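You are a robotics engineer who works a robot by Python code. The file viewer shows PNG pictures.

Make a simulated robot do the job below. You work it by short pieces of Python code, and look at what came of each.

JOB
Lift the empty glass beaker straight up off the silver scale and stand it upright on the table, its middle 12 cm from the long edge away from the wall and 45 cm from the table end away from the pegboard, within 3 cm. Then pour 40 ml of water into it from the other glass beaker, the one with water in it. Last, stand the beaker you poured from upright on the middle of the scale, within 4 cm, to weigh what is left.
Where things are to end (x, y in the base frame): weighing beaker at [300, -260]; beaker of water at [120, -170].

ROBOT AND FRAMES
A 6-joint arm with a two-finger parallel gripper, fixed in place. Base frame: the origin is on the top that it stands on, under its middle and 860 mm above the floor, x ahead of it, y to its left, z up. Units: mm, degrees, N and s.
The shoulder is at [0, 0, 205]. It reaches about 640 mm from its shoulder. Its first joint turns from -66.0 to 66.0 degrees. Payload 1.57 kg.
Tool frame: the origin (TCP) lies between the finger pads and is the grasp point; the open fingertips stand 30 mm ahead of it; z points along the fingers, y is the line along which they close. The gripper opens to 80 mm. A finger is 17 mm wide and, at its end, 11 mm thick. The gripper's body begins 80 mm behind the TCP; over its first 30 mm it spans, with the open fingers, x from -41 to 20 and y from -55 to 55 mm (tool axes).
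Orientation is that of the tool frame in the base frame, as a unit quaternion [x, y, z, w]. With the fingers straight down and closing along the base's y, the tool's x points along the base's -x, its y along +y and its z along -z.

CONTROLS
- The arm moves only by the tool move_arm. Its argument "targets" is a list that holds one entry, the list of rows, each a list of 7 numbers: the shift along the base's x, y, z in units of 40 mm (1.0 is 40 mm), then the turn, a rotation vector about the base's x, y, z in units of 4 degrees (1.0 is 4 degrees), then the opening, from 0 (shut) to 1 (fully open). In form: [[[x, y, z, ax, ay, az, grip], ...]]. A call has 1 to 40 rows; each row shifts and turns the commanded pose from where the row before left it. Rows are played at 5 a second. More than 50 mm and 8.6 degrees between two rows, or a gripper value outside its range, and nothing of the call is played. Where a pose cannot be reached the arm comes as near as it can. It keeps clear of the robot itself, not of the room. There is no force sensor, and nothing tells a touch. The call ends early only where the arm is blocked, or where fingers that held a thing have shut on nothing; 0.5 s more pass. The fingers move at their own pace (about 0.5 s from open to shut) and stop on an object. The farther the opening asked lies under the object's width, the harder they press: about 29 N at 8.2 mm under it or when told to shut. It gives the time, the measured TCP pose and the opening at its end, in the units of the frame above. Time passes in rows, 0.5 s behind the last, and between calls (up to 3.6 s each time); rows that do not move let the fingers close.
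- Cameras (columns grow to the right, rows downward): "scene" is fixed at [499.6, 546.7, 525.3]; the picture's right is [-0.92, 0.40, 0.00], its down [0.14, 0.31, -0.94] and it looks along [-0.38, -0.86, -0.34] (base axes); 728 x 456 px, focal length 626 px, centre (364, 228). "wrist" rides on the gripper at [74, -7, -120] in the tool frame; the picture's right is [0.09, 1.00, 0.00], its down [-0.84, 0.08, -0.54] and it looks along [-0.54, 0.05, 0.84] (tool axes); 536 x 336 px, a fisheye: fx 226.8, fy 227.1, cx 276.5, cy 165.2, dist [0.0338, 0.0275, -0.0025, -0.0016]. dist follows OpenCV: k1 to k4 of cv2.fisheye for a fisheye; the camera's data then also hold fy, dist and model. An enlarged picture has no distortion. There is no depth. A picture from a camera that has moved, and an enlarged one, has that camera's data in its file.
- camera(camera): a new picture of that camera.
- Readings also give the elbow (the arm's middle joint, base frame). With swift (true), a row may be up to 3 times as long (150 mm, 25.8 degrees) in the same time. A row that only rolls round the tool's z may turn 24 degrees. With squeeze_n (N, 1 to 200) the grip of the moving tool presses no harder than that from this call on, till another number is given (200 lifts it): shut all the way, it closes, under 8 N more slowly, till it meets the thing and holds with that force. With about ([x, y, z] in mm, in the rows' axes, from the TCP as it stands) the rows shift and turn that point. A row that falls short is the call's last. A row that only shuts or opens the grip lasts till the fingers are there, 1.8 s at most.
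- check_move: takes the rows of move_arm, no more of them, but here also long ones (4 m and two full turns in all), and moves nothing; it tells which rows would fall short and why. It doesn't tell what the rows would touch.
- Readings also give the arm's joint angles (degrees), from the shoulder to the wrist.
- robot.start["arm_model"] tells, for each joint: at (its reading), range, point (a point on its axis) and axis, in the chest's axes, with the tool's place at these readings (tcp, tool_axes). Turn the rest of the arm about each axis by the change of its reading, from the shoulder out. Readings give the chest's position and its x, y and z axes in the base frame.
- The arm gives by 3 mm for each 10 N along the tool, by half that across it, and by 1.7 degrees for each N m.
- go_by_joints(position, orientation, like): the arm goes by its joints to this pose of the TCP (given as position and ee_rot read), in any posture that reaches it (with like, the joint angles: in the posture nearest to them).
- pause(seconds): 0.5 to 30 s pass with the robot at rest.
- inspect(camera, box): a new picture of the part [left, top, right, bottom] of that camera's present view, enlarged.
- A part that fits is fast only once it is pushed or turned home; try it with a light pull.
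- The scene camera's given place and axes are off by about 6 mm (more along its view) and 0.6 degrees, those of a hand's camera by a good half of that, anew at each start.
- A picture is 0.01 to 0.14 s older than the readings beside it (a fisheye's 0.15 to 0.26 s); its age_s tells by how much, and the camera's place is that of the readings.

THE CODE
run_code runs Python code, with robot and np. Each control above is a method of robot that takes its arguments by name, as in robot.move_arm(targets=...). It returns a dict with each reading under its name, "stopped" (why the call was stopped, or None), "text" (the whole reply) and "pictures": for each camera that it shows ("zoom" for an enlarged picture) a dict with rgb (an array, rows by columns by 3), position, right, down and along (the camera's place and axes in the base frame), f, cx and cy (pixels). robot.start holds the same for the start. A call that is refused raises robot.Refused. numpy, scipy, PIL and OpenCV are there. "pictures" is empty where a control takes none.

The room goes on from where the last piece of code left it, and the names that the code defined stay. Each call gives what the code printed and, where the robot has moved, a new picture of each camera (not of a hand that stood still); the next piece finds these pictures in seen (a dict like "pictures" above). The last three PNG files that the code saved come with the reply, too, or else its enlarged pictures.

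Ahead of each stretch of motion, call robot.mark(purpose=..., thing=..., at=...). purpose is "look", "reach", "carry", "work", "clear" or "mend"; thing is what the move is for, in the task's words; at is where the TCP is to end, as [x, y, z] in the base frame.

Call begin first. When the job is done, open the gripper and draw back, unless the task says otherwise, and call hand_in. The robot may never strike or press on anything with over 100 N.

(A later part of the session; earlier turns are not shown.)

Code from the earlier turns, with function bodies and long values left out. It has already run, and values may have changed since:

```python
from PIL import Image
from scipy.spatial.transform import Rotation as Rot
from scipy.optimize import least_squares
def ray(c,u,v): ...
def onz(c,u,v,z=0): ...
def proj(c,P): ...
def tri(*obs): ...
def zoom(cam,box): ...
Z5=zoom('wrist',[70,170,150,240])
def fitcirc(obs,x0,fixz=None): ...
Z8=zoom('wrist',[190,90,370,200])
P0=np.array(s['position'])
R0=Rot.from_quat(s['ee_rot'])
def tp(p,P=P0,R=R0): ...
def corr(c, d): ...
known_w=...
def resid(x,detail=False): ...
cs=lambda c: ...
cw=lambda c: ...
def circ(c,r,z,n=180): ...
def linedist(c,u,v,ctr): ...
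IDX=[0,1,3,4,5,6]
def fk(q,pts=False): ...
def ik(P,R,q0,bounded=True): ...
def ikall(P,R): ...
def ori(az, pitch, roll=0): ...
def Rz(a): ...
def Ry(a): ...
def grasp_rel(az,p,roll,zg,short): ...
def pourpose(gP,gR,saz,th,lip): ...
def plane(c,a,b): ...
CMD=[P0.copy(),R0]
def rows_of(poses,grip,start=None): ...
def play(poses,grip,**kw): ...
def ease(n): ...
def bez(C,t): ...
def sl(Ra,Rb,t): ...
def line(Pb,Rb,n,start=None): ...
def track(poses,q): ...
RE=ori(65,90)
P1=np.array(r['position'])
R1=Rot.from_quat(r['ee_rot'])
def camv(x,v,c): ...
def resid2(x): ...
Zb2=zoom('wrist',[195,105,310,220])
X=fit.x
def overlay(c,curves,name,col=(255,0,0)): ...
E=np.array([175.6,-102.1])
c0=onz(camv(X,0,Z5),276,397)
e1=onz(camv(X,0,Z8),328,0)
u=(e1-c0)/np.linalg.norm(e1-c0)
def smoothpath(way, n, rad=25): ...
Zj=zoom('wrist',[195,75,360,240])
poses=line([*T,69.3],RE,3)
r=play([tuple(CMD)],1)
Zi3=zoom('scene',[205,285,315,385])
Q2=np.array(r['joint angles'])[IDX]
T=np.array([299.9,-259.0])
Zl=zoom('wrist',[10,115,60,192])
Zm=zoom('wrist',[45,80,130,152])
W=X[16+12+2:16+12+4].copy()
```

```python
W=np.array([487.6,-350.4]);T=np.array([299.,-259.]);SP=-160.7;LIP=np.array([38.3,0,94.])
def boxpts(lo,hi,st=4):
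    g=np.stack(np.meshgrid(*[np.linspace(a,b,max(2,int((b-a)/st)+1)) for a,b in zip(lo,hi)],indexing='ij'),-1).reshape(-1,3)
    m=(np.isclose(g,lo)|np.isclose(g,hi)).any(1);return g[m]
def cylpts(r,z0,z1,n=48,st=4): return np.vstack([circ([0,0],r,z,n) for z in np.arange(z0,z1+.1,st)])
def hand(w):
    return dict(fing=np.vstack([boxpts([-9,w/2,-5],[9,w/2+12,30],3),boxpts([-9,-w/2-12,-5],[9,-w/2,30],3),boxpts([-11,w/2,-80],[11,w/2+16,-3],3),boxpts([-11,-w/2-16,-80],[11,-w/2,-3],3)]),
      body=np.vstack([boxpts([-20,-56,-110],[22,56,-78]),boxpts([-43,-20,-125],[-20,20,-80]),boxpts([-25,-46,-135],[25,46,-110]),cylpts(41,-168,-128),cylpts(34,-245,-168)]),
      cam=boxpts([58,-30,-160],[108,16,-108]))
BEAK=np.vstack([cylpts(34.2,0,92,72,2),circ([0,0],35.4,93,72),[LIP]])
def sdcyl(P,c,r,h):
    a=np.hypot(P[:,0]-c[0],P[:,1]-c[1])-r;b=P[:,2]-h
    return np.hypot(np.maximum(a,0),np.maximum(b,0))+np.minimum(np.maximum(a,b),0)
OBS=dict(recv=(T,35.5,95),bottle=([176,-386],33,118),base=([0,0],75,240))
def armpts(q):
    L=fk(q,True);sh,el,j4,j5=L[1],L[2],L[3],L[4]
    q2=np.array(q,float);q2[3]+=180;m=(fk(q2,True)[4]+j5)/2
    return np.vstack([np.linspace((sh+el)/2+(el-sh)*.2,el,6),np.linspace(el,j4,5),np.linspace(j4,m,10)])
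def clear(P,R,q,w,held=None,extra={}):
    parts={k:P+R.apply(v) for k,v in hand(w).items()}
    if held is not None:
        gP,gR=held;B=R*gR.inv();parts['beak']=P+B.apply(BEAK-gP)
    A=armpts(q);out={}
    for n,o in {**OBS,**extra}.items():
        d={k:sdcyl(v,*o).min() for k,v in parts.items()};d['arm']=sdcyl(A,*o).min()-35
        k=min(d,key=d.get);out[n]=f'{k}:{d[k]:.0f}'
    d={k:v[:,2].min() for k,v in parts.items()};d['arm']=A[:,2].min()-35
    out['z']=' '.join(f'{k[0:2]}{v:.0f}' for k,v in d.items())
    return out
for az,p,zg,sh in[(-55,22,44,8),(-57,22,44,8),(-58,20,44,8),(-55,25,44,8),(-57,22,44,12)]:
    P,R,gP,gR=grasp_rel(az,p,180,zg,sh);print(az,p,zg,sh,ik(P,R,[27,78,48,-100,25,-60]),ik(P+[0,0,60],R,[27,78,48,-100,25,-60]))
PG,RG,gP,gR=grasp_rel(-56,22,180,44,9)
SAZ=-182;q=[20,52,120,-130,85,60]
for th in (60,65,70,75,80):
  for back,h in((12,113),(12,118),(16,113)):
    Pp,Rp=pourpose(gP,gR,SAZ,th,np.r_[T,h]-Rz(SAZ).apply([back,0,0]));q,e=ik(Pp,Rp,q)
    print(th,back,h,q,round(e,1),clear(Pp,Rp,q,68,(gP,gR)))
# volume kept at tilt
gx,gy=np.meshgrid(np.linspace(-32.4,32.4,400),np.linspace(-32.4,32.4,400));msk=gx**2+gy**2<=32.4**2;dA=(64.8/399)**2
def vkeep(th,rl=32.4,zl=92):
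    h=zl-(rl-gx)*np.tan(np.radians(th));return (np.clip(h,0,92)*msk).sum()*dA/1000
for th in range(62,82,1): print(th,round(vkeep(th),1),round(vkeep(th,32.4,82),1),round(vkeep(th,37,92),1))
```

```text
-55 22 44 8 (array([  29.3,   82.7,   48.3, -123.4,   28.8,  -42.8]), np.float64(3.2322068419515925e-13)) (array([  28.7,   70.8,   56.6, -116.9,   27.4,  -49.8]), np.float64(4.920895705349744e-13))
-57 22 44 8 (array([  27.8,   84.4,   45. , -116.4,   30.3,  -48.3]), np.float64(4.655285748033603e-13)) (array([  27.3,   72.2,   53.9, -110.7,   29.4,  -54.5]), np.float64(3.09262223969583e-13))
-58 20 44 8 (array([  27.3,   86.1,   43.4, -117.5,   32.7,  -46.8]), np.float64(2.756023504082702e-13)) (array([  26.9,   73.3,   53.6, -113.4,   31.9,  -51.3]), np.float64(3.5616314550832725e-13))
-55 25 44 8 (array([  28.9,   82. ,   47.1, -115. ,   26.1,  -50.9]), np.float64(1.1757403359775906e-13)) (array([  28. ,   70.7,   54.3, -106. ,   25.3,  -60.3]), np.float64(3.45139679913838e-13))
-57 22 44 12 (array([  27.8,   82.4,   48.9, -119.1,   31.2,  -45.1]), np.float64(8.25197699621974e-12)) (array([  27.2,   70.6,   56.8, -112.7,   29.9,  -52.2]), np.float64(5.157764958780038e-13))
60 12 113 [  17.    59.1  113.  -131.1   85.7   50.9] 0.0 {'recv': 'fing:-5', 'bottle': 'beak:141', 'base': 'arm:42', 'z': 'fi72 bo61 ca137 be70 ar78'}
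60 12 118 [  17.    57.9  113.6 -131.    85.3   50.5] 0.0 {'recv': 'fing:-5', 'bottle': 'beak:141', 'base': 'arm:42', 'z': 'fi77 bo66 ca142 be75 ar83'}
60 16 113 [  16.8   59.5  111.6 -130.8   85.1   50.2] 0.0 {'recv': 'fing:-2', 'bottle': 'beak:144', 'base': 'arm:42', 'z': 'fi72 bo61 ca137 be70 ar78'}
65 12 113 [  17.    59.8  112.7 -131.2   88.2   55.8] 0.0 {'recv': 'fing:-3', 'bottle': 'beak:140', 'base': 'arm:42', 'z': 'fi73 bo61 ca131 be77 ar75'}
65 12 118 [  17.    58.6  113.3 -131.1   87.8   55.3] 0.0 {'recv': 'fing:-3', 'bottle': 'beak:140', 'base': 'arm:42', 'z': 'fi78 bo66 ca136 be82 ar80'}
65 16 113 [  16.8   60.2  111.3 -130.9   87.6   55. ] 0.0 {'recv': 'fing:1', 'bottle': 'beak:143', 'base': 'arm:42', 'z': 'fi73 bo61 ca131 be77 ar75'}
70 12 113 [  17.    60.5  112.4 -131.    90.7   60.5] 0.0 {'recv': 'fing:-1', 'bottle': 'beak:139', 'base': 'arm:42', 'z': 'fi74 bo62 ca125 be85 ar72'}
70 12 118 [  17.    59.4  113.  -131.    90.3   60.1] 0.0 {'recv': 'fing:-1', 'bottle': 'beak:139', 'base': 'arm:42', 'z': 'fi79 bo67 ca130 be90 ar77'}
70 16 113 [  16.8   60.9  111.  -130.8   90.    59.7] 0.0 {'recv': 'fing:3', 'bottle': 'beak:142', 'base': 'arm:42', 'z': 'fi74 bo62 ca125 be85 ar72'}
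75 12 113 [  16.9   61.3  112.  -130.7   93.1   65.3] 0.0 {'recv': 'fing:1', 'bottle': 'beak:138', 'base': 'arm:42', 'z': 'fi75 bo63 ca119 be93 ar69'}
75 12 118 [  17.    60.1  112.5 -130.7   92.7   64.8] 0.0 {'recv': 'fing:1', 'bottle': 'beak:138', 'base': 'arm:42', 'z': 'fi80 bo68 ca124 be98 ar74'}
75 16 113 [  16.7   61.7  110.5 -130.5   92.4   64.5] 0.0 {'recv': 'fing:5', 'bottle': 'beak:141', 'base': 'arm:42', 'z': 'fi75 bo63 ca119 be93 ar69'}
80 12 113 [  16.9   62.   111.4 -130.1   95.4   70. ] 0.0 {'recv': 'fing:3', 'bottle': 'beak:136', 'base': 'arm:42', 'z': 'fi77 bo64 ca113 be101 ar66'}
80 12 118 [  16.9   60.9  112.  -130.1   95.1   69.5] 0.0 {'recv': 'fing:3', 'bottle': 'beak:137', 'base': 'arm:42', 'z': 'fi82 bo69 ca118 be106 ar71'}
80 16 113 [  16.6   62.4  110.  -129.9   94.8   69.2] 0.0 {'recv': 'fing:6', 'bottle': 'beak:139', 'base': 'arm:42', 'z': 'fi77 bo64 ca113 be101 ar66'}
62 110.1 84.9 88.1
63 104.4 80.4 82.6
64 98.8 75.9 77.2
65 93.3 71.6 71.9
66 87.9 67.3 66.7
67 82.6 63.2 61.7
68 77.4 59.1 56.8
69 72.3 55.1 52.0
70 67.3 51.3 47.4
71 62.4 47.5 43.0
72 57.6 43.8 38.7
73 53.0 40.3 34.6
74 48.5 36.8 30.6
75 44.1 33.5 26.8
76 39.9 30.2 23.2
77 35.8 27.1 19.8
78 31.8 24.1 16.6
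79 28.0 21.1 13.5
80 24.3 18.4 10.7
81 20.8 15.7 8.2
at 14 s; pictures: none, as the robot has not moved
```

```python
for az,p,zg,sh in[(-56,14,42,10),(-56,16,38,10),(-56,18,36,10),(-56,15,38,14),(-58,15,38,14),(-53,15,38,14),(-56,12,42,14)]:
    PG,RG,gP,gR=grasp_rel(az,p,180,zg,sh);q,e=ik(PG,RG,[27,78,48,-120,25,-50]);print('==',az,p,zg,sh,q,round(e,1),clear(PG,RG,q,80))
    q2,e=ik(PG-RG.apply([0,0,65]),RG,q);print('   pre',q2,round(e,1),clear(PG-RG.apply([0,0,65]),RG,q2,80))
    q=[20,52,120,-130,85,60]
    for th,back,h in((62,17,117),(67,16,114),(76,16,110)):
        Pp,Rp=pourpose(gP,gR,SAZ,th,np.r_[T,h]-Rz(SAZ).apply([back,0,0]));q,e=ik(Pp,Rp,q)
        print('  ',th,back,h,q,round(e,1),clear(Pp,Rp,q,68,(gP,gR)))
```

```text
== -56 14 42 10 [  28.9   87.    47.2 -134.2   38.   -32. ] 0.0 {'recv': 'arm:12', 'bottle': 'arm:185', 'base': 'arm:49', 'z': 'fi28 bo22 ca127 ar40'}
   pre [  24.8   69.3   84.3 -141.7   54.1  -16.5] 0.0 {'recv': 'body:14', 'bottle': 'fing:189', 'base': 'arm:45', 'z': 'fi44 bo38 ca143 ar66'}
   62 17 117 [  12.6   65.4  101.5 -120.5   89.3   47.8] 0.0 {'recv': 'fing:6', 'bottle': 'beak:145', 'base': 'arm:43', 'z': 'fi69 bo56 ca125 be76 ar60'}
   67 16 114 [  12.6   66.3  100.9 -120.2   91.2   52.8] 0.0 {'recv': 'fing:7', 'bottle': 'beak:143', 'base': 'arm:43', 'z': 'fi68 bo55 ca117 be81 ar57'}
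   76 16 110 [  12.4   67.7   99.3 -119.3   94.2   61.1] 0.0 {'recv': 'fing:11', 'bottle': 'beak:140', 'base': 'arm:44', 'z': 'fi68 bo54 ca106 be91 ar51'}
== -56 16 38 10 [  28.9   86.8   46.8 -131.7   35.9  -34.2] 0.0 {'recv': 'arm:12', 'bottle': 'arm:185', 'base': 'arm:49', 'z': 'fi24 bo21 ca126 ar43'}
   pre [  25.    68.4   84.2 -140.7   51.4  -17.7] 0.0 {'recv': 'body:14', 'bottle': 'fing:189', 'base': 'arm:44', 'z': 'fi42 bo39 ca144 ar71'}
   62 17 117 [  13.3   64.7  102.5 -122.7   88.    48.2] 0.0 {'recv': 'fing:8', 'bottle': 'beak:145', 'base': 'arm:43', 'z': 'fi68 bo56 ca126 be76 ar63'}
   67 16 114 [  13.3   65.6  102.  -122.5   90.1   53.2] 0.0 {'recv': 'fing:10', 'bottle': 'beak:143', 'base': 'arm:43', 'z': 'fi68 bo55 ca119 be81 ar59'}
   76 16 110 [  13.1   67.1  100.5 -121.7   93.3   61.5] 0.0 {'recv': 'fing:14', 'bottle': 'beak:140', 'base': 'arm:44', 'z': 'fi68 bo55 ca107 be91 ar53'}
== -56 18 36 10 [  28.8   86.2   46.8 -128.9   33.9  -36.8] 0.0 {'recv': 'arm:12', 'bottle': 'arm:185', 'base': 'arm:49', 'z': 'fi21 bo23 ca128 ar47'}
   pre [  25.1   67.2   84.2 -139.3   48.6  -19.1] 0.0 {'recv': 'body:14', 'bottle': 'fing:189', 'base': 'arm:44', 'z': 'fi41 bo43 ca148 ar78'}
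   62 17 117 [  14.1   63.5  104.3 -125.    86.9   48.9] 0.0 {'recv': 'fing:9', 'bottle': 'beak:145', 'base': 'arm:42', 'z': 'fi69 bo57 ca128 be76 ar66'}
   67 16 114 [  14.1   64.5  103.8 -124.9   89.1   53.9] 0.0 {'recv': 'fing:10', 'bottle': 'beak:143', 'base': 'arm:43', 'z': 'fi68 bo56 ca121 be81 ar62'}
   76 16 110 [  14.    66.1  102.3 -124.3   92.7   62.3] 0.0 {'recv': 'beak:14', 'bottle': 'beak:140', 'base': 'arm:43', 'z': 'fi68 bo55 ca109 be91 ar56'}
== -56 15 38 14 [  28.8   85.7   50.  -134.5   38.3  -31.1] 0.0 {'recv': 'arm:13', 'bottle': 'arm:186', 'base': 'arm:50', 'z': 'fi25 bo21 ca126 ar42'}
   pre [  24.6   68.5   85.7 -141.3   53.7  -16.4] 0.0 {'recv': 'body:14', 'bottle': 'fing:189', 'base': 'arm:44', 'z': 'fi42 bo38 ca142 ar68'}
   62 17 117 [  12.2   65.3  101.9 -120.8   88.9   48.1] 0.0 {'recv': 'fing:9', 'bottle': 'beak:145', 'base': 'arm:43', 'z': 'fi67 bo55 ca124 be76 ar60'}
   67 16 114 [  12.2   66.2  101.3 -120.6   90.9   53. ] 0.0 {'recv': 'fing:10', 'bottle': 'beak:143', 'base': 'arm:43', 'z': 'fi66 bo53 ca117 be81 ar56'}
   76 16 110 [  12.    67.7   99.7 -119.7   94.    61.3] 0.0 {'recv': 'beak:14', 'bottle': 'beak:140', 'base': 'arm:44', 'z': 'fi67 bo53 ca105 be91 ar51'}
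== -58 15 38 14 [  27.4   87.4   46.7 -128.6   39.   -35.5] 0.0 {'recv': 'arm:22', 'bottle': 'arm:194', 'base': 'arm:49', 'z': 'fi25 bo21 ca126 ar39'}
   pre [  22.9   69.4   83.5 -136.5   53.9  -18.9] 0.0 {'recv': 'body:20', 'bottle': 'fing:194', 'base': 'arm:45', 'z': 'fi42 bo38 ca142 ar66'}
   62 17 117 [  11.6   64.2  101.7 -118.8   87.    47.3] 0.0 {'recv': 'fing:10', 'bottle': 'beak:145', 'base': 'arm:43', 'z': 'fi70 bo58 ca128 be76 ar66'}
   67 16 114 [  11.6   65.   101.3 -118.8   88.8   52.4] 0.0 {'recv': 'fing:11', 'bottle': 'beak:143', 'base': 'arm:43', 'z': 'fi69 bo57 ca122 be81 ar62'}
   76 16 110 [  11.5   66.2  100.2 -118.3   91.9   61. ] 0.0 {'recv': 'beak:14', 'bottle': 'beak:140', 'base': 'arm:43', 'z': 'fi70 bo57 ca110 be91 ar58'}
== -53 15 38 14 [  30.9   83.8   53.4 -142.8   37.1  -25.1] 0.0 {'recv': 'arm:-0', 'bottle': 'arm:173', 'base': 'arm:50', 'z': 'fi25 bo21 ca126 ar45'}
   pre [  27.2   67.3   88.2 -148.4   53.4  -13. ] 0.0 {'recv': 'body:4', 'bottle': 'body:181', 'base': 'arm:44', 'z': 'fi42 bo38 ca142 ar70'}
   62 17 117 [  13.3   67.   102.2 -123.8   91.9   49. ] 0.0 {'recv': 'fing:7', 'bottle': 'beak:145', 'base': 'arm:43', 'z': 'fi64 bo50 ca117 be76 ar52'}
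   67 16 114 [  13.2   68.1  101.1 -123.3   93.9   53.7] 0.0 {'recv': 'fing:9', 'bottle': 'beak:143', 'base': 'arm:44', 'z': 'fi63 bo48 ca110 be81 ar47'}
   76 16 110 [  12.9   69.9   98.8 -121.9   97.    61.6] 0.0 {'recv': 'fing:13', 'bottle': 'beak:140', 'base': 'arm:45', 'z': 'fi63 bo43 ca98 be91 ar41'}
== -56 12 42 14 [  28.8   86.8   49.6 -137.4   41.3  -28.5] 0.0 {'recv': 'arm:13', 'bottle': 'arm:185', 'base': 'arm:49', 'z': 'fi30 bo19 ca124 ar36'}
   pre [  24.4   70.3   85.3 -142.7   57.8  -14.8] 0.0 {'recv': 'body:14', 'bottle': 'fing:189', 'base': 'arm:45', 'z': 'fi43 bo33 ca138 ar58'}
   62 17 117 [  11.2   67.    99.3 -117.6   90.7   47.1] 0.0 {'recv': 'fing:7', 'bottle': 'beak:145', 'base': 'arm:43', 'z': 'fi67 bo53 ca121 be76 ar55'}
   67 16 114 [  11.1   67.8   98.6 -117.2   92.3   51.9] 0.0 {'recv': 'fing:8', 'bottle': 'beak:143', 'base': 'arm:44', 'z': 'fi66 bo52 ca114 be81 ar52'}
   76 16 110 [  10.9   69.1   96.9 -116.2   95.    60.1] 0.0 {'recv': 'fing:12', 'bottle': 'beak:140', 'base': 'arm:44', 'z': 'fi67 bo52 ca103 be91 ar47'}
at 14 s; pictures: none, as the robot has not moved
```

```python
for az,p,zg,sh in[(-60,17,38,13),(-61,17,38,14),(-62,17,38,14),(-61,18,38,14)]:
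    PG,RG,gP,gR=grasp_rel(az,p,180,zg,sh);q,e=ik(PG,RG,[27,78,48,-120,25,-50]);print('==',az,p,zg,sh,q,round(e,1),clear(PG,RG,q,80))
    q=[20,52,120,-130,85,60]
    for th,back,h in((62,17,117),(67,16,114),(76,15,110)):
        Pp,Rp=pourpose(gP,gR,SAZ,th,np.r_[T,h]-Rz(SAZ).apply([back,0,0]));q,e=ik(Pp,Rp,q)
        print('  ',th,back,h,q,round(e,1),clear(Pp,Rp,q,68,(gP,gR)))
GA=(-61,17,180,39,14)
PG,RG,gP,gR=grasp_rel(*GA)
PPRE=PG-RG.apply([0,0,62])+[0,0,4]
print(PG,PPRE)
def ss(x): x=np.clip(x,0,1);return x*x*(3-2*x)
n=26
way=[CMD[0],[*CMD[0][:2],175],[400,-268,165],PPRE+[-6,10,25],PPRE]
pts=smoothpath(way,n,38)
tt=ease(n)
poses=[(p,sl(RE,RG,ss((t-0.2)/0.72))) for p,t in zip(pts,tt)]
Q=track(poses,Q2)
rw=np.array(rows_of(poses,1))
for (p,R),q,w in zip(poses,Q,rw): print(p,q,round(np.linalg.norm(w[3:6])*4,1),{k:v for k,v in clear(p,R,q[:6],80,extra=dict(wat=(W,36,95))).items() if k!='base'})
```

```text
== -60 17 38 13 [  25.9   88.9   41.9 -118.9   37.7  -43.9] 0.0 {'recv': 'arm:32', 'bottle': 'body:199', 'base': 'arm:49', 'z': 'fi24 bo24 ca129 ar43'}
   62 17 117 [  12.    61.6  103.8 -119.4   83.9   47.5] 0.0 {'recv': 'fing:9', 'bottle': 'beak:145', 'base': 'arm:42', 'z': 'fi74 bo64 ca136 be76 ar76'}
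   67 16 114 [  12.    62.3  103.8 -119.7   85.9   52.9] 0.0 {'recv': 'fing:11', 'bottle': 'beak:143', 'base': 'arm:42', 'z': 'fi73 bo62 ca129 be81 ar73'}
   76 15 110 [  12.1   63.4  103.7 -119.8   89.4   62.1] 0.0 {'recv': 'beak:14', 'bottle': 'beak:139', 'base': 'arm:42', 'z': 'fi73 bo62 ca117 be91 ar68'}
== -61 17 38 14 [  25.1   89.8   40.  -115.8   38.5  -46.3] 0.0 {'recv': 'arm:37', 'bottle': 'body:201', 'base': 'arm:49', 'z': 'fi25 bo24 ca129 ar42'}
   62 17 117 [  11.5   61.   103.8 -118.2   83.    47.2] 0.0 {'recv': 'fing:10', 'bottle': 'beak:145', 'base': 'arm:42', 'z': 'fi75 bo65 ca138 be76 ar79'}
   67 16 114 [  11.6   61.6  104.  -118.7   85.    52.6] 0.0 {'recv': 'fing:11', 'bottle': 'beak:143', 'base': 'arm:42', 'z': 'fi74 bo64 ca131 be81 ar76'}
   76 15 110 [  11.7   62.6  104.  -118.9   88.5   62. ] 0.0 {'recv': 'beak:14', 'bottle': 'beak:139', 'base': 'arm:42', 'z': 'fi75 bo64 ca120 be91 ar71'}
== -62 17 38 14 [  24.3   91.8   36.  -111.6   38.9  -50.3] 0.0 {'recv': 'arm:42', 'bottle': 'body:203', 'base': 'arm:48', 'z': 'fi25 bo24 ca129 ar40'}
   62 17 117 [  11.2   60.5  103.6 -117.2   82.    46.7] 0.0 {'recv': 'fing:10', 'bottle': 'beak:145', 'base': 'arm:42', 'z': 'fi76 bo67 ca140 be76 ar82'}
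   67 16 114 [  11.4   61.1  103.9 -117.8   84.    52.2] 0.0 {'recv': 'fing:12', 'bottle': 'beak:143', 'base': 'arm:42', 'z': 'fi76 bo66 ca134 be81 ar79'}
   76 15 110 [  11.5   61.9  104.2 -118.3   87.4   61.8] 0.0 {'recv': 'beak:14', 'bottle': 'beak:139', 'base': 'arm:42', 'z': 'fi76 bo66 ca122 be91 ar74'}
== -61 18 38 14 [  25.1   89.2   40.2 -114.2   37.7  -47.8] 0.0 {'recv': 'arm:37', 'bottle': 'body:201', 'base': 'arm:49', 'z': 'fi24 bo26 ca131 ar45'}
   62 17 117 [  12.    60.2  105.1 -119.5   82.4   47.7] 0.0 {'recv': 'fing:9', 'bottle': 'beak:145', 'base': 'arm:42', 'z': 'fi76 bo66 ca140 be76 ar81'}
   67 16 114 [  12.1   60.9  105.3 -120.    84.6   53.2] 0.0 {'recv': 'fing:11', 'bottle': 'beak:143', 'base': 'arm:42', 'z': 'fi75 bo65 ca133 be81 ar78'}
   76 15 110 [  12.2   62.   105.4 -120.3   88.2   62.7] 0.0 {'recv': 'beak:14', 'bottle': 'beak:139', 'base': 'arm:42', 'z': 'fi75 bo64 ca121 be91 ar73'}
[ 481.1 -338.7   43.1] [ 452.4 -286.8   65.2]
[ 299.5 -258.    70.4] [ 34.9  55.8  49.6  -0.   74.6 -99.9   0. ] 0.0 {'recv': 'fing:4', 'bottle': 'cam:73', 'wat': 'fing:118', 'z': 'fi40 bo148 ca178 ar246'}
[ 299.5 -258.    73.7] [ 34.9  55.6  49.   -0.   75.4 -99.9   0. ] 0.0 {'recv': 'fing:4', 'bottle': 'cam:75', 'wat': 'fing:118', 'z': 'fi44 bo152 ca182 ar246'}
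[ 299.5 -258.    79.1] [ 34.9  55.3  48.   -0.   76.7 -99.9   0. ] 0.0 {'recv': 'fing:4', 'bottle': 'cam:80', 'wat': 'fing:118', 'z': 'fi49 bo157 ca187 ar247'}
[ 299.5 -258.    86.6] [ 34.9  55.   46.4  -0.   78.6 -99.9   0. ] 0.0 {'recv': 'fing:4', 'bottle': 'cam:87', 'wat': 'fing:118', 'z': 'fi57 bo165 ca195 ar248'}
[ 299.5 -258.    96. ] [ 34.9  54.8  44.2  -0.   81.1 -99.9   0. ] 0.0 {'recv': 'fing:4', 'bottle': 'cam:95', 'wat': 'fing:118', 'z': 'fi66 bo174 ca204 ar248'}
[ 299.5 -258.   107.2] [ 34.9  54.7  40.9  -0.   84.4 -99.9   0. ] 0.0 {'recv': 'fing:4', 'bottle': 'cam:105', 'wat': 'fing:119', 'z': 'fi77 bo185 ca215 ar248'}
[ 299.5 -258.   120.1] [ 34.9  55.2  36.2  -0.   88.6 -99.9   0. ] 0.0 {'recv': 'fing:4', 'bottle': 'cam:117', 'wat': 'fing:121', 'z': 'fi90 bo198 ca228 ar247'}
[ 299.5 -258.   134.4] [ 34.8  56.5  29.2  -0.1  94.2 -99.9   0. ] 0.1 {'recv': 'fing:10', 'bottle': 'fing:126', 'wat': 'fing:122', 'z': 'fi104 bo212 ca242 ar244'}
[ 300.9 -258.1  149.9] [  34.    56.8   24.3   -1.5   97.8 -100.3    0. ] 2.1 {'recv': 'fing:24', 'bottle': 'fing:125', 'wat': 'fing:122', 'z': 'fi119 bo226 ca259 ar243'}
[ 308.6 -258.9  164.3] [  31.7   58.    18.3   -4.8  100.3 -101.3    0. ] 4.6 {'recv': 'fing:37', 'bottle': 'fing:125', 'wat': 'fing:119', 'z': 'fi131 bo238 ca276 ar240'}
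[ 324.2 -260.5  171.1] [  28.2   56.    22.4   -9.8   94.8 -101.9    0. ] 7.0 {'recv': 'fing:41', 'bottle': 'fing:128', 'wat': 'fing:108', 'z': 'fi136 bo239 ca286 ar245'}
[ 342.  -262.2  170.8] [  24.2   50.2   38.3  -16.6   81.2 -100.2    0. ] 9.0 {'recv': 'fing:38', 'bottle': 'fing:132', 'wat': 'fing:95', 'z': 'fi133 bo230 ca289 ar259'}
[ 359.9 -264.   169. ] [ 20.3  46.   52.5 -25.9  68.1 -96.1   0. ] 10.4 {'recv': 'fing:36', 'bottle': 'fing:139', 'wat': 'fing:84', 'z': 'fi131 bo217 ca288 ar268'}
[ 377.7 -265.9  165.8] [ 17.1  43.6  65.6 -38.9  56.1 -88.1   0. ] 11.0 {'recv': 'fing:34', 'bottle': 'fing:149', 'wat': 'fing:75', 'z': 'fi129 bo201 ca283 ar274'}
[ 394.  -267.8  158.8] [ 15.6  43.   77.6 -57.2  46.5 -74.5   0. ] 10.9 {'recv': 'fing:38', 'bottle': 'fing:161', 'wat': 'fing:66', 'z': 'fi124 bo180 ca272 ar242'}
[ 407.7 -269.7  148.3] [ 15.9  44.3  86.6 -79.5  41.9 -57.2   0. ] 10.0 {'recv': 'fing:44', 'bottle': 'fing:173', 'wat': 'fing:56', 'z': 'fi117 bo158 ca256 ar207'}
[ 418.2 -271.5  135.6] [ 17.2  47.3  91.5 -99.7  42.6 -42.1   0. ] 8.5 {'recv': 'fing:43', 'bottle': 'fing:180', 'wat': 'fing:46', 'z': 'fi109 bo135 ca237 ar177'}
[ 426.4 -273.   122.5] [  18.4   51.3   92.8 -113.5   45.9  -32.6    0. ] 6.6 {'recv': 'fing:38', 'bottle': 'fing:186', 'wat': 'fing:39', 'z': 'fi100 bo114 ca218 ar151'}
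[ 433.7 -274.6  110.3] [  19.2   55.5   91.8 -121.4   49.1  -27.9    0. ] 4.6 {'recv': 'body:30', 'bottle': 'fing:191', 'wat': 'fing:33', 'z': 'fi90 bo96 ca201 ar129'}
[ 440.  -276.4   99.2] [  19.7   59.3   89.5 -125.3   51.   -25.9    0. ] 2.7 {'recv': 'body:26', 'bottle': 'fing:195', 'wat': 'fing:30', 'z': 'fi81 bo83 ca187 ar112'}
[ 445.  -278.4   89.3] [  19.9   62.4   86.7 -126.6   51.6  -25.5    0. ] 1.0 {'recv': 'body:27', 'bottle': 'fing:198', 'wat': 'fing:28', 'z': 'fi72 bo72 ca176 ar100'}
[ 448.4 -280.7   80.9] [  20.1   64.9   84.  -126.7   51.4  -25.7    0. ] 0.0 {'recv': 'body:29', 'bottle': 'fing:200', 'wat': 'fing:27', 'z': 'fi63 bo63 ca168 ar92'}
[ 450.2 -283.3   74.1] [  20.4   66.7   82.1 -127.    51.2  -25.7    0. ] 0.0 {'recv': 'body:29', 'bottle': 'fing:201', 'wat': 'fing:24', 'z': 'fi57 bo56 ca161 ar85'}
[ 451.4 -285.2   69.2] [  20.6   68.1   80.6 -127.2   51.1  -25.7    0. ] 0.0 {'recv': 'body:29', 'bottle': 'fing:201', 'wat': 'fing:23', 'z': 'fi52 bo51 ca156 ar80'}
[ 452.1 -286.4   66.2] [  20.8   68.9   79.7 -127.3   51.   -25.7    0. ] 0.0 {'recv': 'body:29', 'bottle': 'fing:201', 'wat': 'fing:22', 'z': 'fi49 bo48 ca153 ar77'}
[ 452.4 -286.8   65.2] [  20.8   69.2   79.4 -127.3   50.9  -25.7    0. ] 0.0 {'recv': 'body:29', 'bottle': 'fing:201', 'wat': 'fing:22', 'z': 'fi48 bo47 ca152 ar76'}
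at 14 s; pictures: none, as the robot has not moved
```

```python
def trap(n,a=0.2):
    t=(np.arange(n)+.5)/n;v=np.minimum(1,np.minimum(t,1-t)/a);v=np.sin(v*np.pi/2);return np.cumsum(v)/v.sum()
def spath(way,tt,rad=25):
    way=[np.array(w,float) for w in way];pts=[way[0]]
    for a,b,c in zip(way,way[1:],way[2:]):
        d1=min(rad,np.linalg.norm(b-a)*.5);d2=min(rad,np.linalg.norm(c-b)*.5)
        pts+=[bez([b+(a-b)/np.linalg.norm(a-b)*d1,b,b+(c-b)/np.linalg.norm(c-b)*d2],t) for t in np.linspace(0,1,20)]
    pts=np.array(pts+[way[-1]]);L=np.r_[0,np.cumsum(np.linalg.norm(np.diff(pts,axis=0),axis=1))]
    return [np.array([np.interp(t*L[-1],L,pts[:,k]) for k in range(3)]) for t in tt]
n=28;tt=trap(n)
pts=spath([CMD[0],[*CMD[0][:2],162],[402,-266,158],PPRE+[-6,10,25],PPRE],tt,32)
poses=[(p,sl(RE,RG,ss((t-0.17)/0.78))) for p,t in zip(pts,tt)]
Q=track(poses,Q2);rw=np.array(rows_of(poses,1))
for (p,R),q,w in zip(poses,Q,rw): print(p,q,round(np.linalg.norm(w[3:6])*4,1),{k:v for k,v in clear(p,R,q[:6],80,extra=dict(wat=(W,36,95))).items() if k in('recv','wat')})
print(robot.check_move(targets=[rows_of(poses+[(PG,RG)],1)])['text'])
```

```text
[ 299.5 -258.    71. ] [ 34.9  55.8  49.5  -0.   74.7 -99.9   0. ] 0.0 {'recv': 'fing:4', 'wat': 'fing:118'}
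[ 299.5 -258.    75.9] [ 34.9  55.5  48.6  -0.   75.9 -99.9   0. ] 0.0 {'recv': 'fing:4', 'wat': 'fing:118'}
[ 299.5 -258.    83.6] [ 34.9  55.1  47.1  -0.   77.8 -99.9   0. ] 0.0 {'recv': 'fing:4', 'wat': 'fing:118'}
[ 299.5 -258.    93.6] [ 34.9  54.8  44.8  -0.   80.4 -99.9   0. ] 0.0 {'recv': 'fing:4', 'wat': 'fing:118'}
[ 299.5 -258.   105. ] [ 34.9  54.7  41.6  -0.   83.7 -99.9   0. ] 0.0 {'recv': 'fing:4', 'wat': 'fing:118'}
[ 299.5 -258.   117. ] [ 34.9  55.   37.5  -0.   87.5 -99.9   0. ] 0.0 {'recv': 'fing:4', 'wat': 'fing:120'}
[ 299.5 -258.   128.9] [  34.7   55.    34.1   -0.4   90.6 -100.     0. ] 0.6 {'recv': 'fing:6', 'wat': 'fing:121'}
[ 300.7 -258.1  140.8] [  33.8   53.9   33.1   -1.8   91.7 -100.3    0. ] 2.0 {'recv': 'fing:15', 'wat': 'fing:121'}
[ 305.6 -258.5  151.6] [  32.3   53.1   32.    -4.    92.  -100.6    0. ] 3.2 {'recv': 'fing:25', 'wat': 'fing:118'}
[ 315.2 -259.2  158.5] [  30.1   53.1   31.2   -7.    90.9 -100.7    0. ] 4.2 {'recv': 'fing:29', 'wat': 'fing:111'}
[ 326.9 -260.1  160.7] [  27.6   51.9   34.5  -10.7   86.5 -100.5    0. ] 5.1 {'recv': 'fing:30', 'wat': 'fing:102'}
[ 338.8 -261.1  160.5] [ 24.9  49.8  41.1 -15.2  79.6 -99.4   0. ] 5.8 {'recv': 'fing:29', 'wat': 'fing:92'}
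[ 350.8 -262.   160. ] [ 22.2  47.7  48.5 -20.7  72.2 -97.4   0. ] 6.4 {'recv': 'fing:27', 'wat': 'fing:84'}
[ 362.7 -262.9  159.5] [ 19.8  46.   56.  -27.3  64.9 -94.1   0. ] 6.8 {'recv': 'fing:26', 'wat': 'fing:77'}
[ 374.6 -263.9  158.9] [ 17.6  44.7  63.3 -35.5  57.9 -89.3   0. ] 7.0 {'recv': 'fing:26', 'wat': 'fing:72'}
[ 386.4 -265.   156.7] [ 16.1  44.1  70.5 -45.6  51.4 -82.4   0. ] 7.1 {'recv': 'fing:28', 'wat': 'fing:67'}
[ 397.4 -266.3  152.2] [ 15.3  44.2  77.4 -58.1  46.1 -73.2   0. ] 7.0 {'recv': 'fing:35', 'wat': 'fing:61'}
[ 407.2 -267.8  145.5] [ 15.3  45.1  83.3 -72.7  42.7 -61.9   0. ] 6.8 {'recv': 'fing:41', 'wat': 'fing:55'}
[ 415.4 -269.3  137. ] [ 16.   46.8  87.7 -87.8  41.8 -50.4   0. ] 6.3 {'recv': 'fing:40', 'wat': 'fing:48'}
[ 422.2 -270.9  127.2] [  17.    49.3   90.4 -101.2   43.   -40.6    0. ] 5.8 {'recv': 'fing:39', 'wat': 'fing:42'}
[ 428.7 -272.5  117.3] [  17.9   52.5   91.1 -111.4   45.4  -33.6    0. ] 5.0 {'recv': 'fing:36', 'wat': 'fing:36'}
[ 435.  -274.2  107.3] [  18.7   56.    90.3 -118.6   48.   -29.3    0. ] 4.1 {'recv': 'body:31', 'wat': 'fing:32'}
[ 441.  -276.3   97.1] [  19.3   59.6   88.4 -123.3   50.1  -26.9    0. ] 3.0 {'recv': 'body:27', 'wat': 'fing:29'}
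[ 446.  -278.7   87.1] [  19.8   63.    85.8 -125.9   51.2  -25.9    0. ] 1.8 {'recv': 'body:28', 'wat': 'fing:28'}
[ 449.2 -281.7   78.2] [  20.2   65.6   83.2 -126.8   51.4  -25.7    0. ] 0.5 {'recv': 'body:29', 'wat': 'fing:26'}
[ 450.9 -284.5   71.2] [  20.5   67.5   81.2 -127.1   51.1  -25.7    0. ] 0.0 {'recv': 'body:29', 'wat': 'fing:24'}
[ 452.  -286.2   66.7] [  20.7   68.8   79.9 -127.3   51.   -25.7    0. ] 0.0 {'recv': 'body:29', 'wat': 'fing:22'}
[ 452.4 -286.8   65.2] [  20.8   69.2   79.4 -127.3   50.9  -25.7    0. ] 0.0 {'recv': 'body:29', 'wat': 'fing:22'}
every row is in reach
at 14 s; pictures: scene, wrist
```

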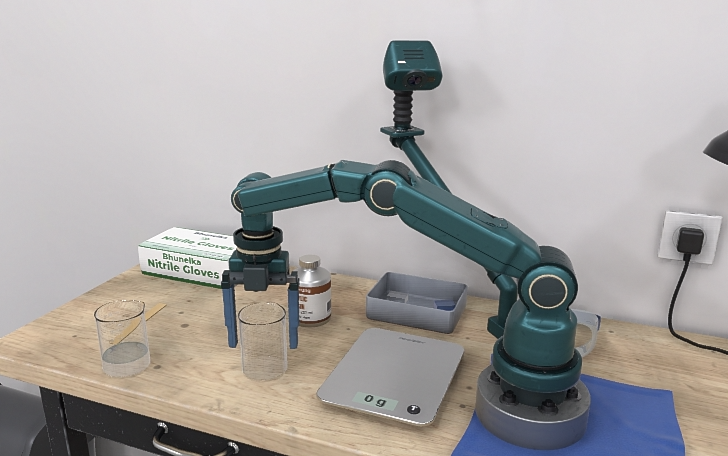

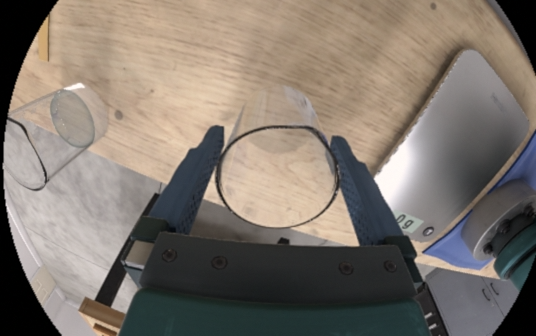

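```python
robot.mark(purpose='reach',thing='glass beaker with water',at=list(map(float,PG)))
r=play(poses,1)
Zn=zoom('wrist',[205,45,350,190])
Zo=zoom('scene',[80,280,300,400])
overlay(cw(Zn),[circ(W,34.7,94,40),circ(W,34,0,40),circ(W,32.3,23.8,40),[np.r_[W,0]+Rz(SP).apply(LIP)]],'o1.png')
overlay(cs(Zo),[circ(W,34.7,94,24),circ(T,34.7,94,24)],'o2.png')
```

```text
t: 20.0
position: [453.4, -286.9, 64.2]
ee_rot: [0.692, -0.41, 0.51, 0.304]
opening: 80.0
joint angles: [20.6, 69.5, 0.0, 78.8, -126.5, 51.0, -26.4]
elbow: [208.5, -79.3, 263.0]
joints allow a turn about the tool's z of: [190.0, -140.0]
chest position: [0.1, 1.1, 204.6]
chest axes: [[1.0, 0.0, 0.0], [0.0, 1.0, 0.0], [0.0, 0.0, 1.0]]
stopped None err [ 1.  -0.1 -1. ] [ 0.   0.2 -0.4]
at 20 s; pictures: scene, wrist, o1.png, o2.png
```

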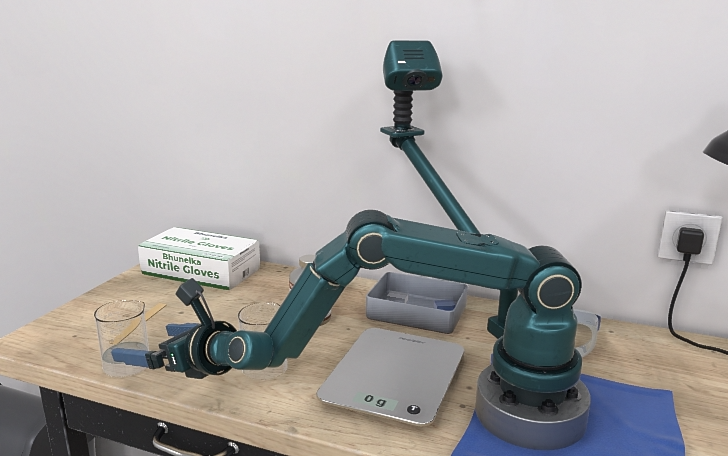

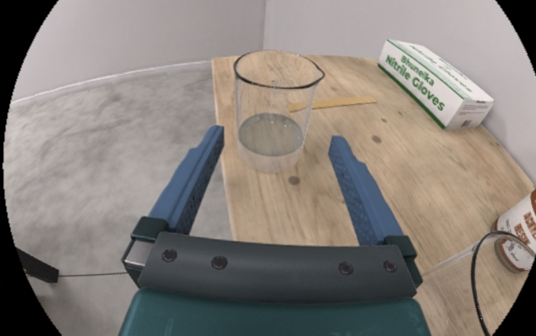

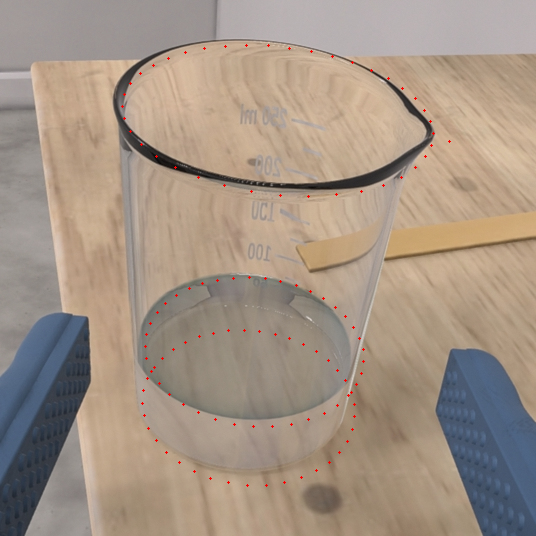

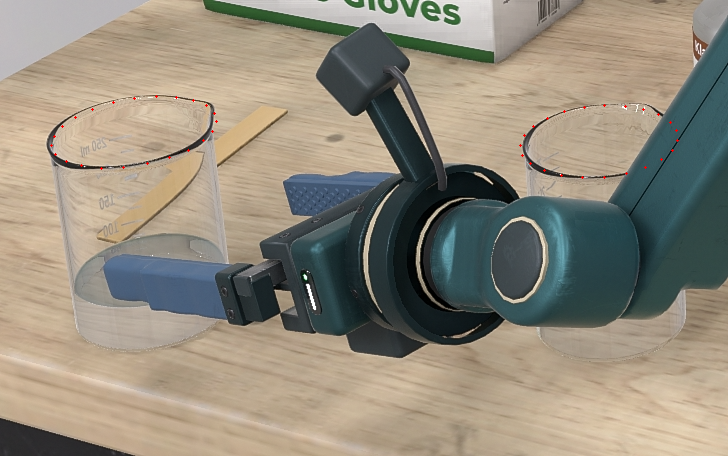

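```python
P3=np.array(r['position']);R3=Rot.from_quat(r['ee_rot']);Q3=np.array(r['joint angles'])[IDX]
Image.fromarray(Zn['rgb']).resize((1072,1072),Image.BICUBIC).save('a.png')
Zp=zoom('scene',[100,310,200,373])
overlay(cs(Zp),[[tp(p,P3,R3) for p in ([8.5,-40,30],[8.5,-51,30],[-8.5,-51,30],[8.5,40,30],[-8.5,40,30],[8.5,51,30])]],'o2.png')
```

```text
at 20 s; pictures: a.png, o2.png
```

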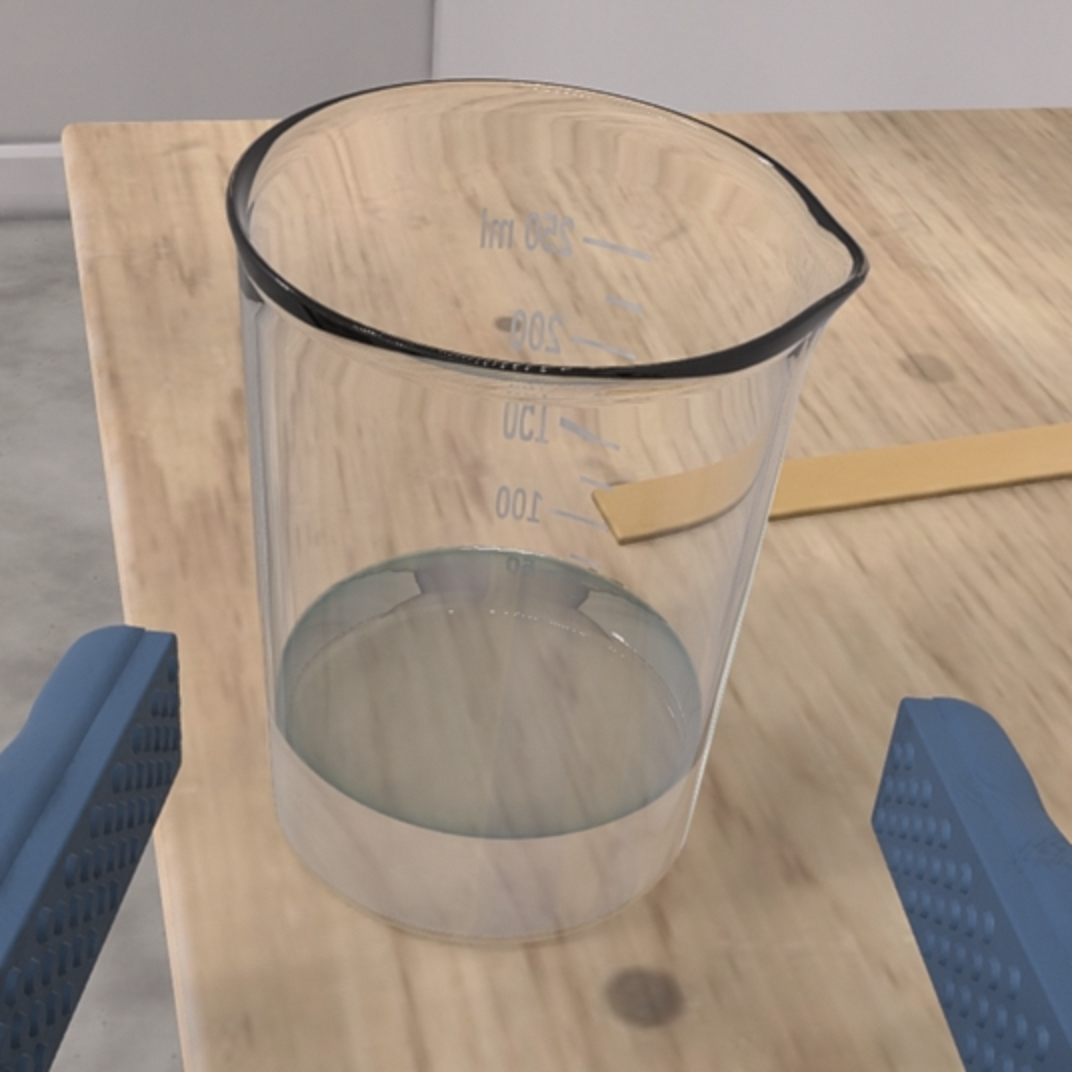

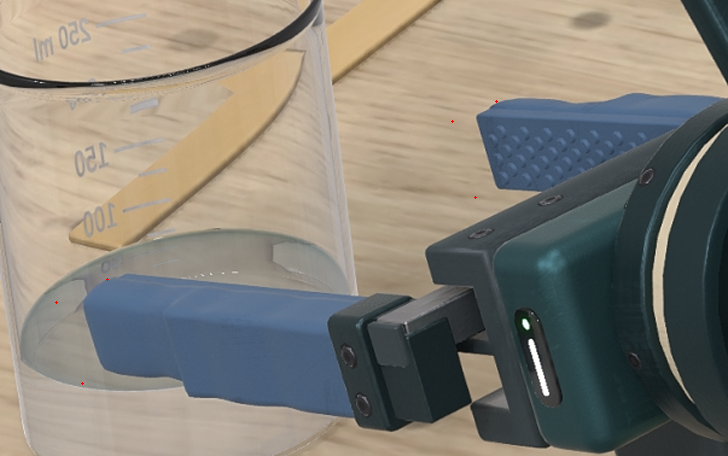

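```python
h=lambda L:[(u/2-.25,v/2-.25) for u,v in L]
rim_out=h([(228,200),(240,163),(280,124),(340,95),(400,82),(470,78),(540,81),(610,91),(680,110),(740,137)])
rim_in_near=h([(300,291),(360,323),(430,346),(500,360),(570,367),(640,365),(700,356)])
wat3=h([(278,735),(320,778),(380,816),(450,835),(520,838),(590,827),(650,801),(690,768)])
bot3=h([(290,850),(340,898),(400,928),(470,942),(540,940),(600,923),(650,893)])
wallL=h([(241,310),(256,540),(274,800)]);wallR=h([(809,360),(768,520),(690,830)])
c=cw(Zn)
print([linedist(c,u,v,W) for u,v in wallL+wallR])
def rr(p):
    ctr=p[:2];o=[]
    o+=[abs(linedist(c,u,v,ctr))-34.0 for u,v in wallL+wallR]
    o+=[(np.linalg.norm(onz(c,u,v,p[2])[:2]-ctr)-35.0)*.5 for u,v in rim_out]
    o+=[(np.linalg.norm(onz(c,u,v,p[2])[:2]-ctr)-33.5)*.5 for u,v in rim_in_near]
    o+=[(np.linalg.norm(onz(c,u,v,p[3])[:2]-ctr)-32.6)*.6 for u,v in wat3]
    o+=[(np.linalg.norm(onz(c,u,v,p[4])[:2]-ctr)-33.3)*.6 for u,v in bot3]
    return o
q=least_squares(rr,[*W,94,24,0]);print(q.x,q.fun)
print('spout',onz(c,432.5,132,q.x[2]),onz(c,432.5,132,q.x[2])[:2]-q.x[:2])
print('knot',onz(c,322,498,0),onz(c,322,498,q.x[4]))
def oncyl(c,u,v,ctr,r,far=True):
    o,d=ray(c,u,v);a=d[:2]@d[:2];b=2*d[:2]@(o[:2]-ctr);k=(o[:2]-ctr)@(o[:2]-ctr)-r*r
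    t=(-b+(1 if far else -1)*np.sqrt(b*b-4*a*k))/2/a;return o+t*d
for ml,uv in((250,(617,250)),(200,(603,349)),(100,(578,518)),(75,(578,557)),('w',(576,565))):
    p=oncyl(c,*h([uv])[0],q.x[:2],33.5);print(ml,p,np.degrees(np.arctan2(p[1]-q.x[1],p[0]-q.x[0])))
for p,uv in (([8.5,-40,30],(175,634)),([-8.5,-40,30],(181,765)),([8.5,40,30],(903,698)),([-8.5,40,30],(872,825))): print(proj(c,tp(p,P3,R3))*2,uv)
print('in tool',R3.inv().apply(np.r_[q.x[:2],39]-P3))
```

```text
[np.float64(35.71274330441033), np.float64(35.71236269441182), np.float64(35.55276756362139), np.float64(-30.849445914699086), np.float64(-30.72776757368117), np.float64(-30.625108576241335)]
[ 491.5 -352.3   93.7   22.3    0.3] [-0.1 -0.1 -0.3  0.1 -0.  -0.1 -0.2 -0.3 -0.3  0.1  0.2  0.   0.   0.1  0.1 -0.1  0.   0.  -0.  -0.   0.1  0.1  0.1  0.8  0.3  0.2 -0.1 -0.3 -0.3
 -0.2  0.2  0.4  0.1 -0.  -0.2 -0.1 -0.   0.2]
spout [ 456.  -365.    93.7] [-35.5 -12.7]
knot [ 450.  -329.1    0. ] [ 450.  -328.8    0.3]
250 [ 496.1 -385.5   74.5] -82.231828152976
200 [ 496.2 -385.5   59.7] -82.05831057994415
100 [ 496.5 -385.4   30.2] -81.40215359323759
75 [ 495.7 -385.5   22.9] -82.90653395289212
w [ 495.8 -385.5   21.2] -82.63990321047783
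[[153.4 638.3]] (175, 634)
[[160.3 776.1]] (181, 765)
[[878.3 700.2]] (903, 698)
[[847. 832.]] (872, 825)
in tool [-1.8 -2.2 79.7]
at 20 s; pictures: none, as the robot has not moved
```

```python
Pj=np.array([299.8,-257.6,76.6]);Rj=Rot.from_quat([-0.536,0.844,0.0,0.001])
def tool_cam(c,P,R):
    o=dict(c);o['position']=R.inv().apply(c['position']-P)
    for k in('right','down','along'):o[k]=R.inv().apply(c[k])
    return o
np.set_printoptions(precision=4)
for Z,P,R in((Z8,P0,R0),(Zb2,P1,R1),(Zj,Pj,Rj),(Zn,P3,R3)):
    t=tool_cam(Z,P,R);print(t['position'],t['right'],t['along'])
np.set_printoptions(precision=2)
def onplane(c,u,v,k,val):
    o,d=ray(c,u,v);return o+d*(val-o[k])/d[k]
for nm,f in(('nominal',lambda c:c),('DW',cw)):
    print(nm)
    t=tool_cam(f(Zj),Pj,Rj)
    print(' held walls',[round(linedist(t,u,v,np.zeros(2)),1) for u,v in((135,190),(166,114),(420,222),(376,122))])
    Q=np.array([onz(t,u,v,68)[:2] for u,v in((175,100),(200,72),(235,55),(275,50),(315,60),(350,84),(372,115))]);print(' bottom',least_squares(lambda p:np.linalg.norm(Q-p[:2],axis=1)-p[2],[0,0,34]).x)
    Q=np.array([onz(t,u,v,-25)[:2] for u,v in((78,335),(90,390),(130,438),(200,478),(275,489),(350,472),(420,425),(455,365),(100,265),(140,215))]);print(' rim',least_squares(lambda p:np.linalg.norm(Q-p[:2],axis=1)-p[2],[0,0,34]).x)
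    t=tool_cam(f(Zn),P3,R3)
    print(' tips now',[onz(t,u,v,30) for u,v in h([(175,634),(181,765),(903,698),(872,825)])])
    print(' W walls',[linedist(f(Zn),u,v,tp([0,0,80],P3,R3)[:2]) for u,v in wallL+wallR])
    t=tool_cam(f(Z8),P0,R0)
    print(' tips start',[onz(t,*uv,30) for _,_,uv in known_w])
```

```text
[  72.9167   -8.2542 -120.7   ] [ 0.0914  0.9959 -0.0007] [-0.5398  0.0501  0.8403]
[  74.7404   -6.9306 -122.4382] [0.0917 0.9957 0.0009] [-0.5368  0.0487  0.8422]
[  76.2553   -7.6511 -119.4208] [ 0.0942  0.9955 -0.001 ] [-0.5372  0.0517  0.8419]
[  73.6273   -4.8712 -120.0025] [0.0939 0.9957 0.0005] [-0.5375  0.0504  0.8418]
nominal
 held walls [np.float64(32.8), np.float64(32.5), np.float64(-34.8), np.float64(-34.7)]
 bottom [ 1.9   0.89 32.6 ]
 rim [ 3.07  0.1  33.49]
 tips now [array([  7.61, -36.87,  30.  ]), array([ -8.31, -36.73,  30.  ]), array([ 7.57, 42.86, 30.  ]), array([-8.64, 42.98, 30.  ])]
 W walls [np.float64(35.51308772037688), np.float64(35.29854671390334), np.float64(34.80429539174133), np.float64(-32.592909171426776), np.float64(-32.621486766680434), np.float64(-32.91764161622327)]
 tips start [array([-11.12, -40.4 ,  30.  ]), array([  6.23, -40.32,  30.  ]), array([-10.46,  39.87,  30.  ]), array([ 6.17, 39.99, 30.  ])]
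DW
 held walls [np.float64(34.0), np.float64(34.0), np.float64(-35.6), np.float64(-35.2)]
 bottom [ 3.56  0.15 32.78]
 rim [ 4.2  -0.12 33.83]
 tips now [array([  9.28, -37.69,  30.  ]), array([ -6.78, -37.62,  30.  ]), array([ 9.07, 42.6 , 30.  ]), array([-7.23, 42.63, 30.  ])]
 W walls [np.float64(36.219506427319835), np.float64(36.219115685289815), np.float64(36.05527226739972), np.float64(-32.078784958759094), np.float64(-31.9539979049938), np.float64(-31.848715921075858)]
 tips start [array([ -9.6 , -41.29,  30.  ]), array([  7.9 , -41.12,  30.  ]), array([-9.04, 39.53, 30.  ]), array([ 7.67, 39.74, 30.  ])]
at 20 s; pictures: none, as the robot has not moved
```

```python
MR=np.array([0.0928,0.9957,0.]);MA=np.array([-0.5378,0.0502,0.8416]);MR/=np.linalg.norm(MR);MA-=MR*(MA@MR);MA/=np.linalg.norm(MA);MD=np.cross(MA,MR)
MP=np.array([74.6,-7.9,-121.5])
def wcam(c,P=np.zeros(3),R=Rot.identity()):
    o=dict(c);o['position']=P+R.apply(MP);o['right'],o['down'],o['along']=R.apply([MR,MD,MA]);return o
print([onz(wcam(Zn),u,v,30) for u,v in h([(175,634),(181,765),(903,698),(872,825)])])
c=wcam(Zn,P3,R3);q=least_squares(rr,[*W,94,24,0]);print(q.x, R3.inv().apply(np.r_[q.x[:2],39]-P3))
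c=wcam(Zn,*CMD);q2=least_squares(rr,[*W,94,24,0]);print(q2.x)
W=(q.x[:2]+q2.x[:2])/2;SP=-160.3
PG,RG,gP,gR=grasp_rel(-61,17,180,40,14);print(W,PG,ik(PG,RG,Q3))
lat=RG.apply([0,1,0]);dl=(PG-CMD[0])@lat
poses=[(bez([CMD[0],CMD[0]+lat*dl+RG.apply([0,0,8]),PG-RG.apply([0,0,40]),PG],t),RG) for t in ease(9)]
print(robot.check_move(targets=[rows_of(poses,1)])['text'])
robot.mark(purpose='reach',thing='glass beaker with water',at=list(map(float,PG)))
r=play(poses,1)
Zq=zoom('wrist',[180,45,380,245])
Zr=zoom('scene',[80,280,260,400])
```

```text
[array([  7.91, -40.24,  30.  ]), array([ -8.16, -40.11,  30.  ]), array([ 7.77, 40.3 , 30.  ]), array([-8.62, 40.41, 30.  ])]
[ 493.11 -350.65   92.67   21.23   -0.8 ] [-1.98 -4.41 79.07]
[ 492.48 -350.12   93.95   22.69    0.77]
[ 492.79 -350.39] [ 486.3  -338.68   44.09] (array([  24.22,   93.94,   30.77, -108.88,   37.24,  -54.43]), np.float64(3.1102489352019527e-13))
every row is in reach
t: 22.3
position: [486.3, -338.0, 43.0]
ee_rot: [0.692, -0.409, 0.511, 0.304]
opening: 80.0
joint angles: [23.9, 95.2, 0.0, 28.2, -106.7, 37.2, -56.9]
elbow: [202.9, -89.0, 159.9]
joints allow a turn about the tool's z of: [240.0, -120.0]
chest position: [0.1, 1.1, 204.6]
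chest axes: [[1.0, 0.0, 0.0], [0.0, 1.0, 0.0], [0.0, 0.0, 1.0]]
stopped None err [-0.    0.68 -1.09] [-0.06  0.15 -0.29]
at 22 s; pictures: scene, wrist, 059_zoom.png, 060_zoom.png
```

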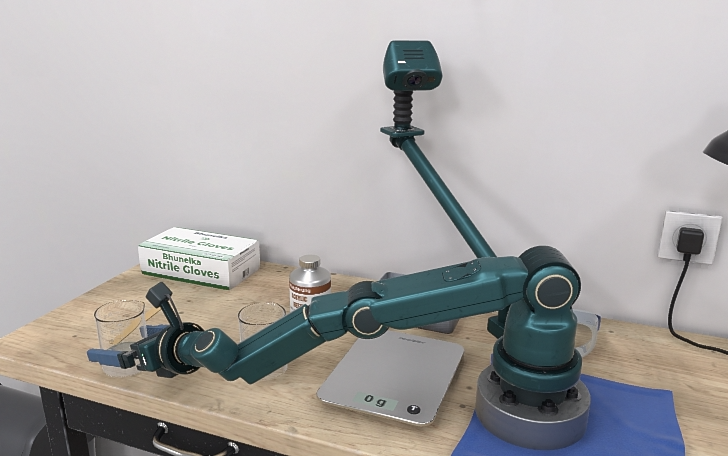

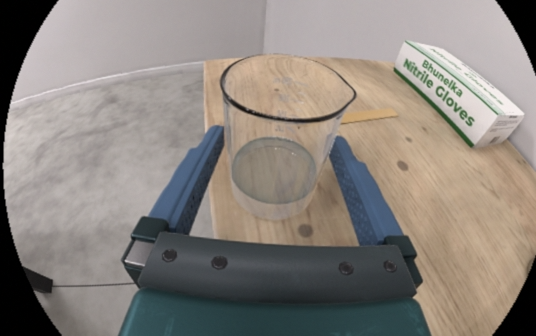

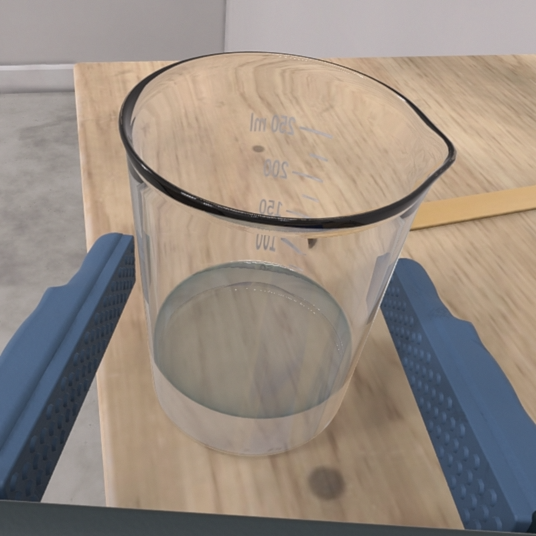

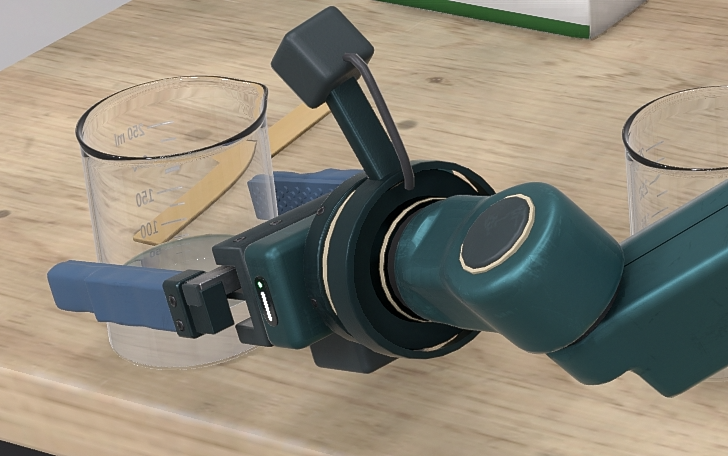

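```python
def pose(r): return np.array(r['position']),Rot.from_quat(r['ee_rot'])
P4,R4=pose(r)
c=wcam(Zq,P4,R4);ctr=tp([0,0,14],P4,R4)[:2]
d=[linedist(c,u,v,ctr) for u,v in((128,175),(151,370),(412,222),(349,385))];print(d,np.mean(d))
if abs(np.mean(d))<2.5:
    robot.mark(purpose='reach',thing='glass beaker with water',at=list(map(float,PG)))
    r=play([tuple(CMD)],0,squeeze_n=24)
    P4,R4=pose(r);Q4=np.array(r['joint angles'])[IDX]
    Zq2=zoom('wrist',[180,45,380,245])
    Image.fromarray(Zq2['rgb']).resize((1072,1072),Image.BICUBIC).save('a.png')
```

```text
[np.float64(34.24830114999991), np.float64(33.85320732690793), np.float64(-33.13914928785474), np.float64(-33.646337195728854)] 0.3290054983310604
t: 23.3
position: [486.3, -338.0, 43.0]
ee_rot: [0.692, -0.41, 0.511, 0.304]
opening: 70.2
joint angles: [23.9, 95.2, 0.0, 28.2, -106.7, 37.2, -56.8]
elbow: [200.4, -89.7, 160.1]
joints allow a turn about the tool's z of: [240.0, -120.0]
chest position: [0.1, 1.1, 204.6]
chest axes: [[1.0, 0.0, 0.0], [0.0, 1.0, 0.0], [0.0, 0.0, 1.0]]
stopped None err [-0.    0.68 -1.09] [ 0.    0.11 -0.36]
at 23 s; pictures: scene, wrist, a.png
```

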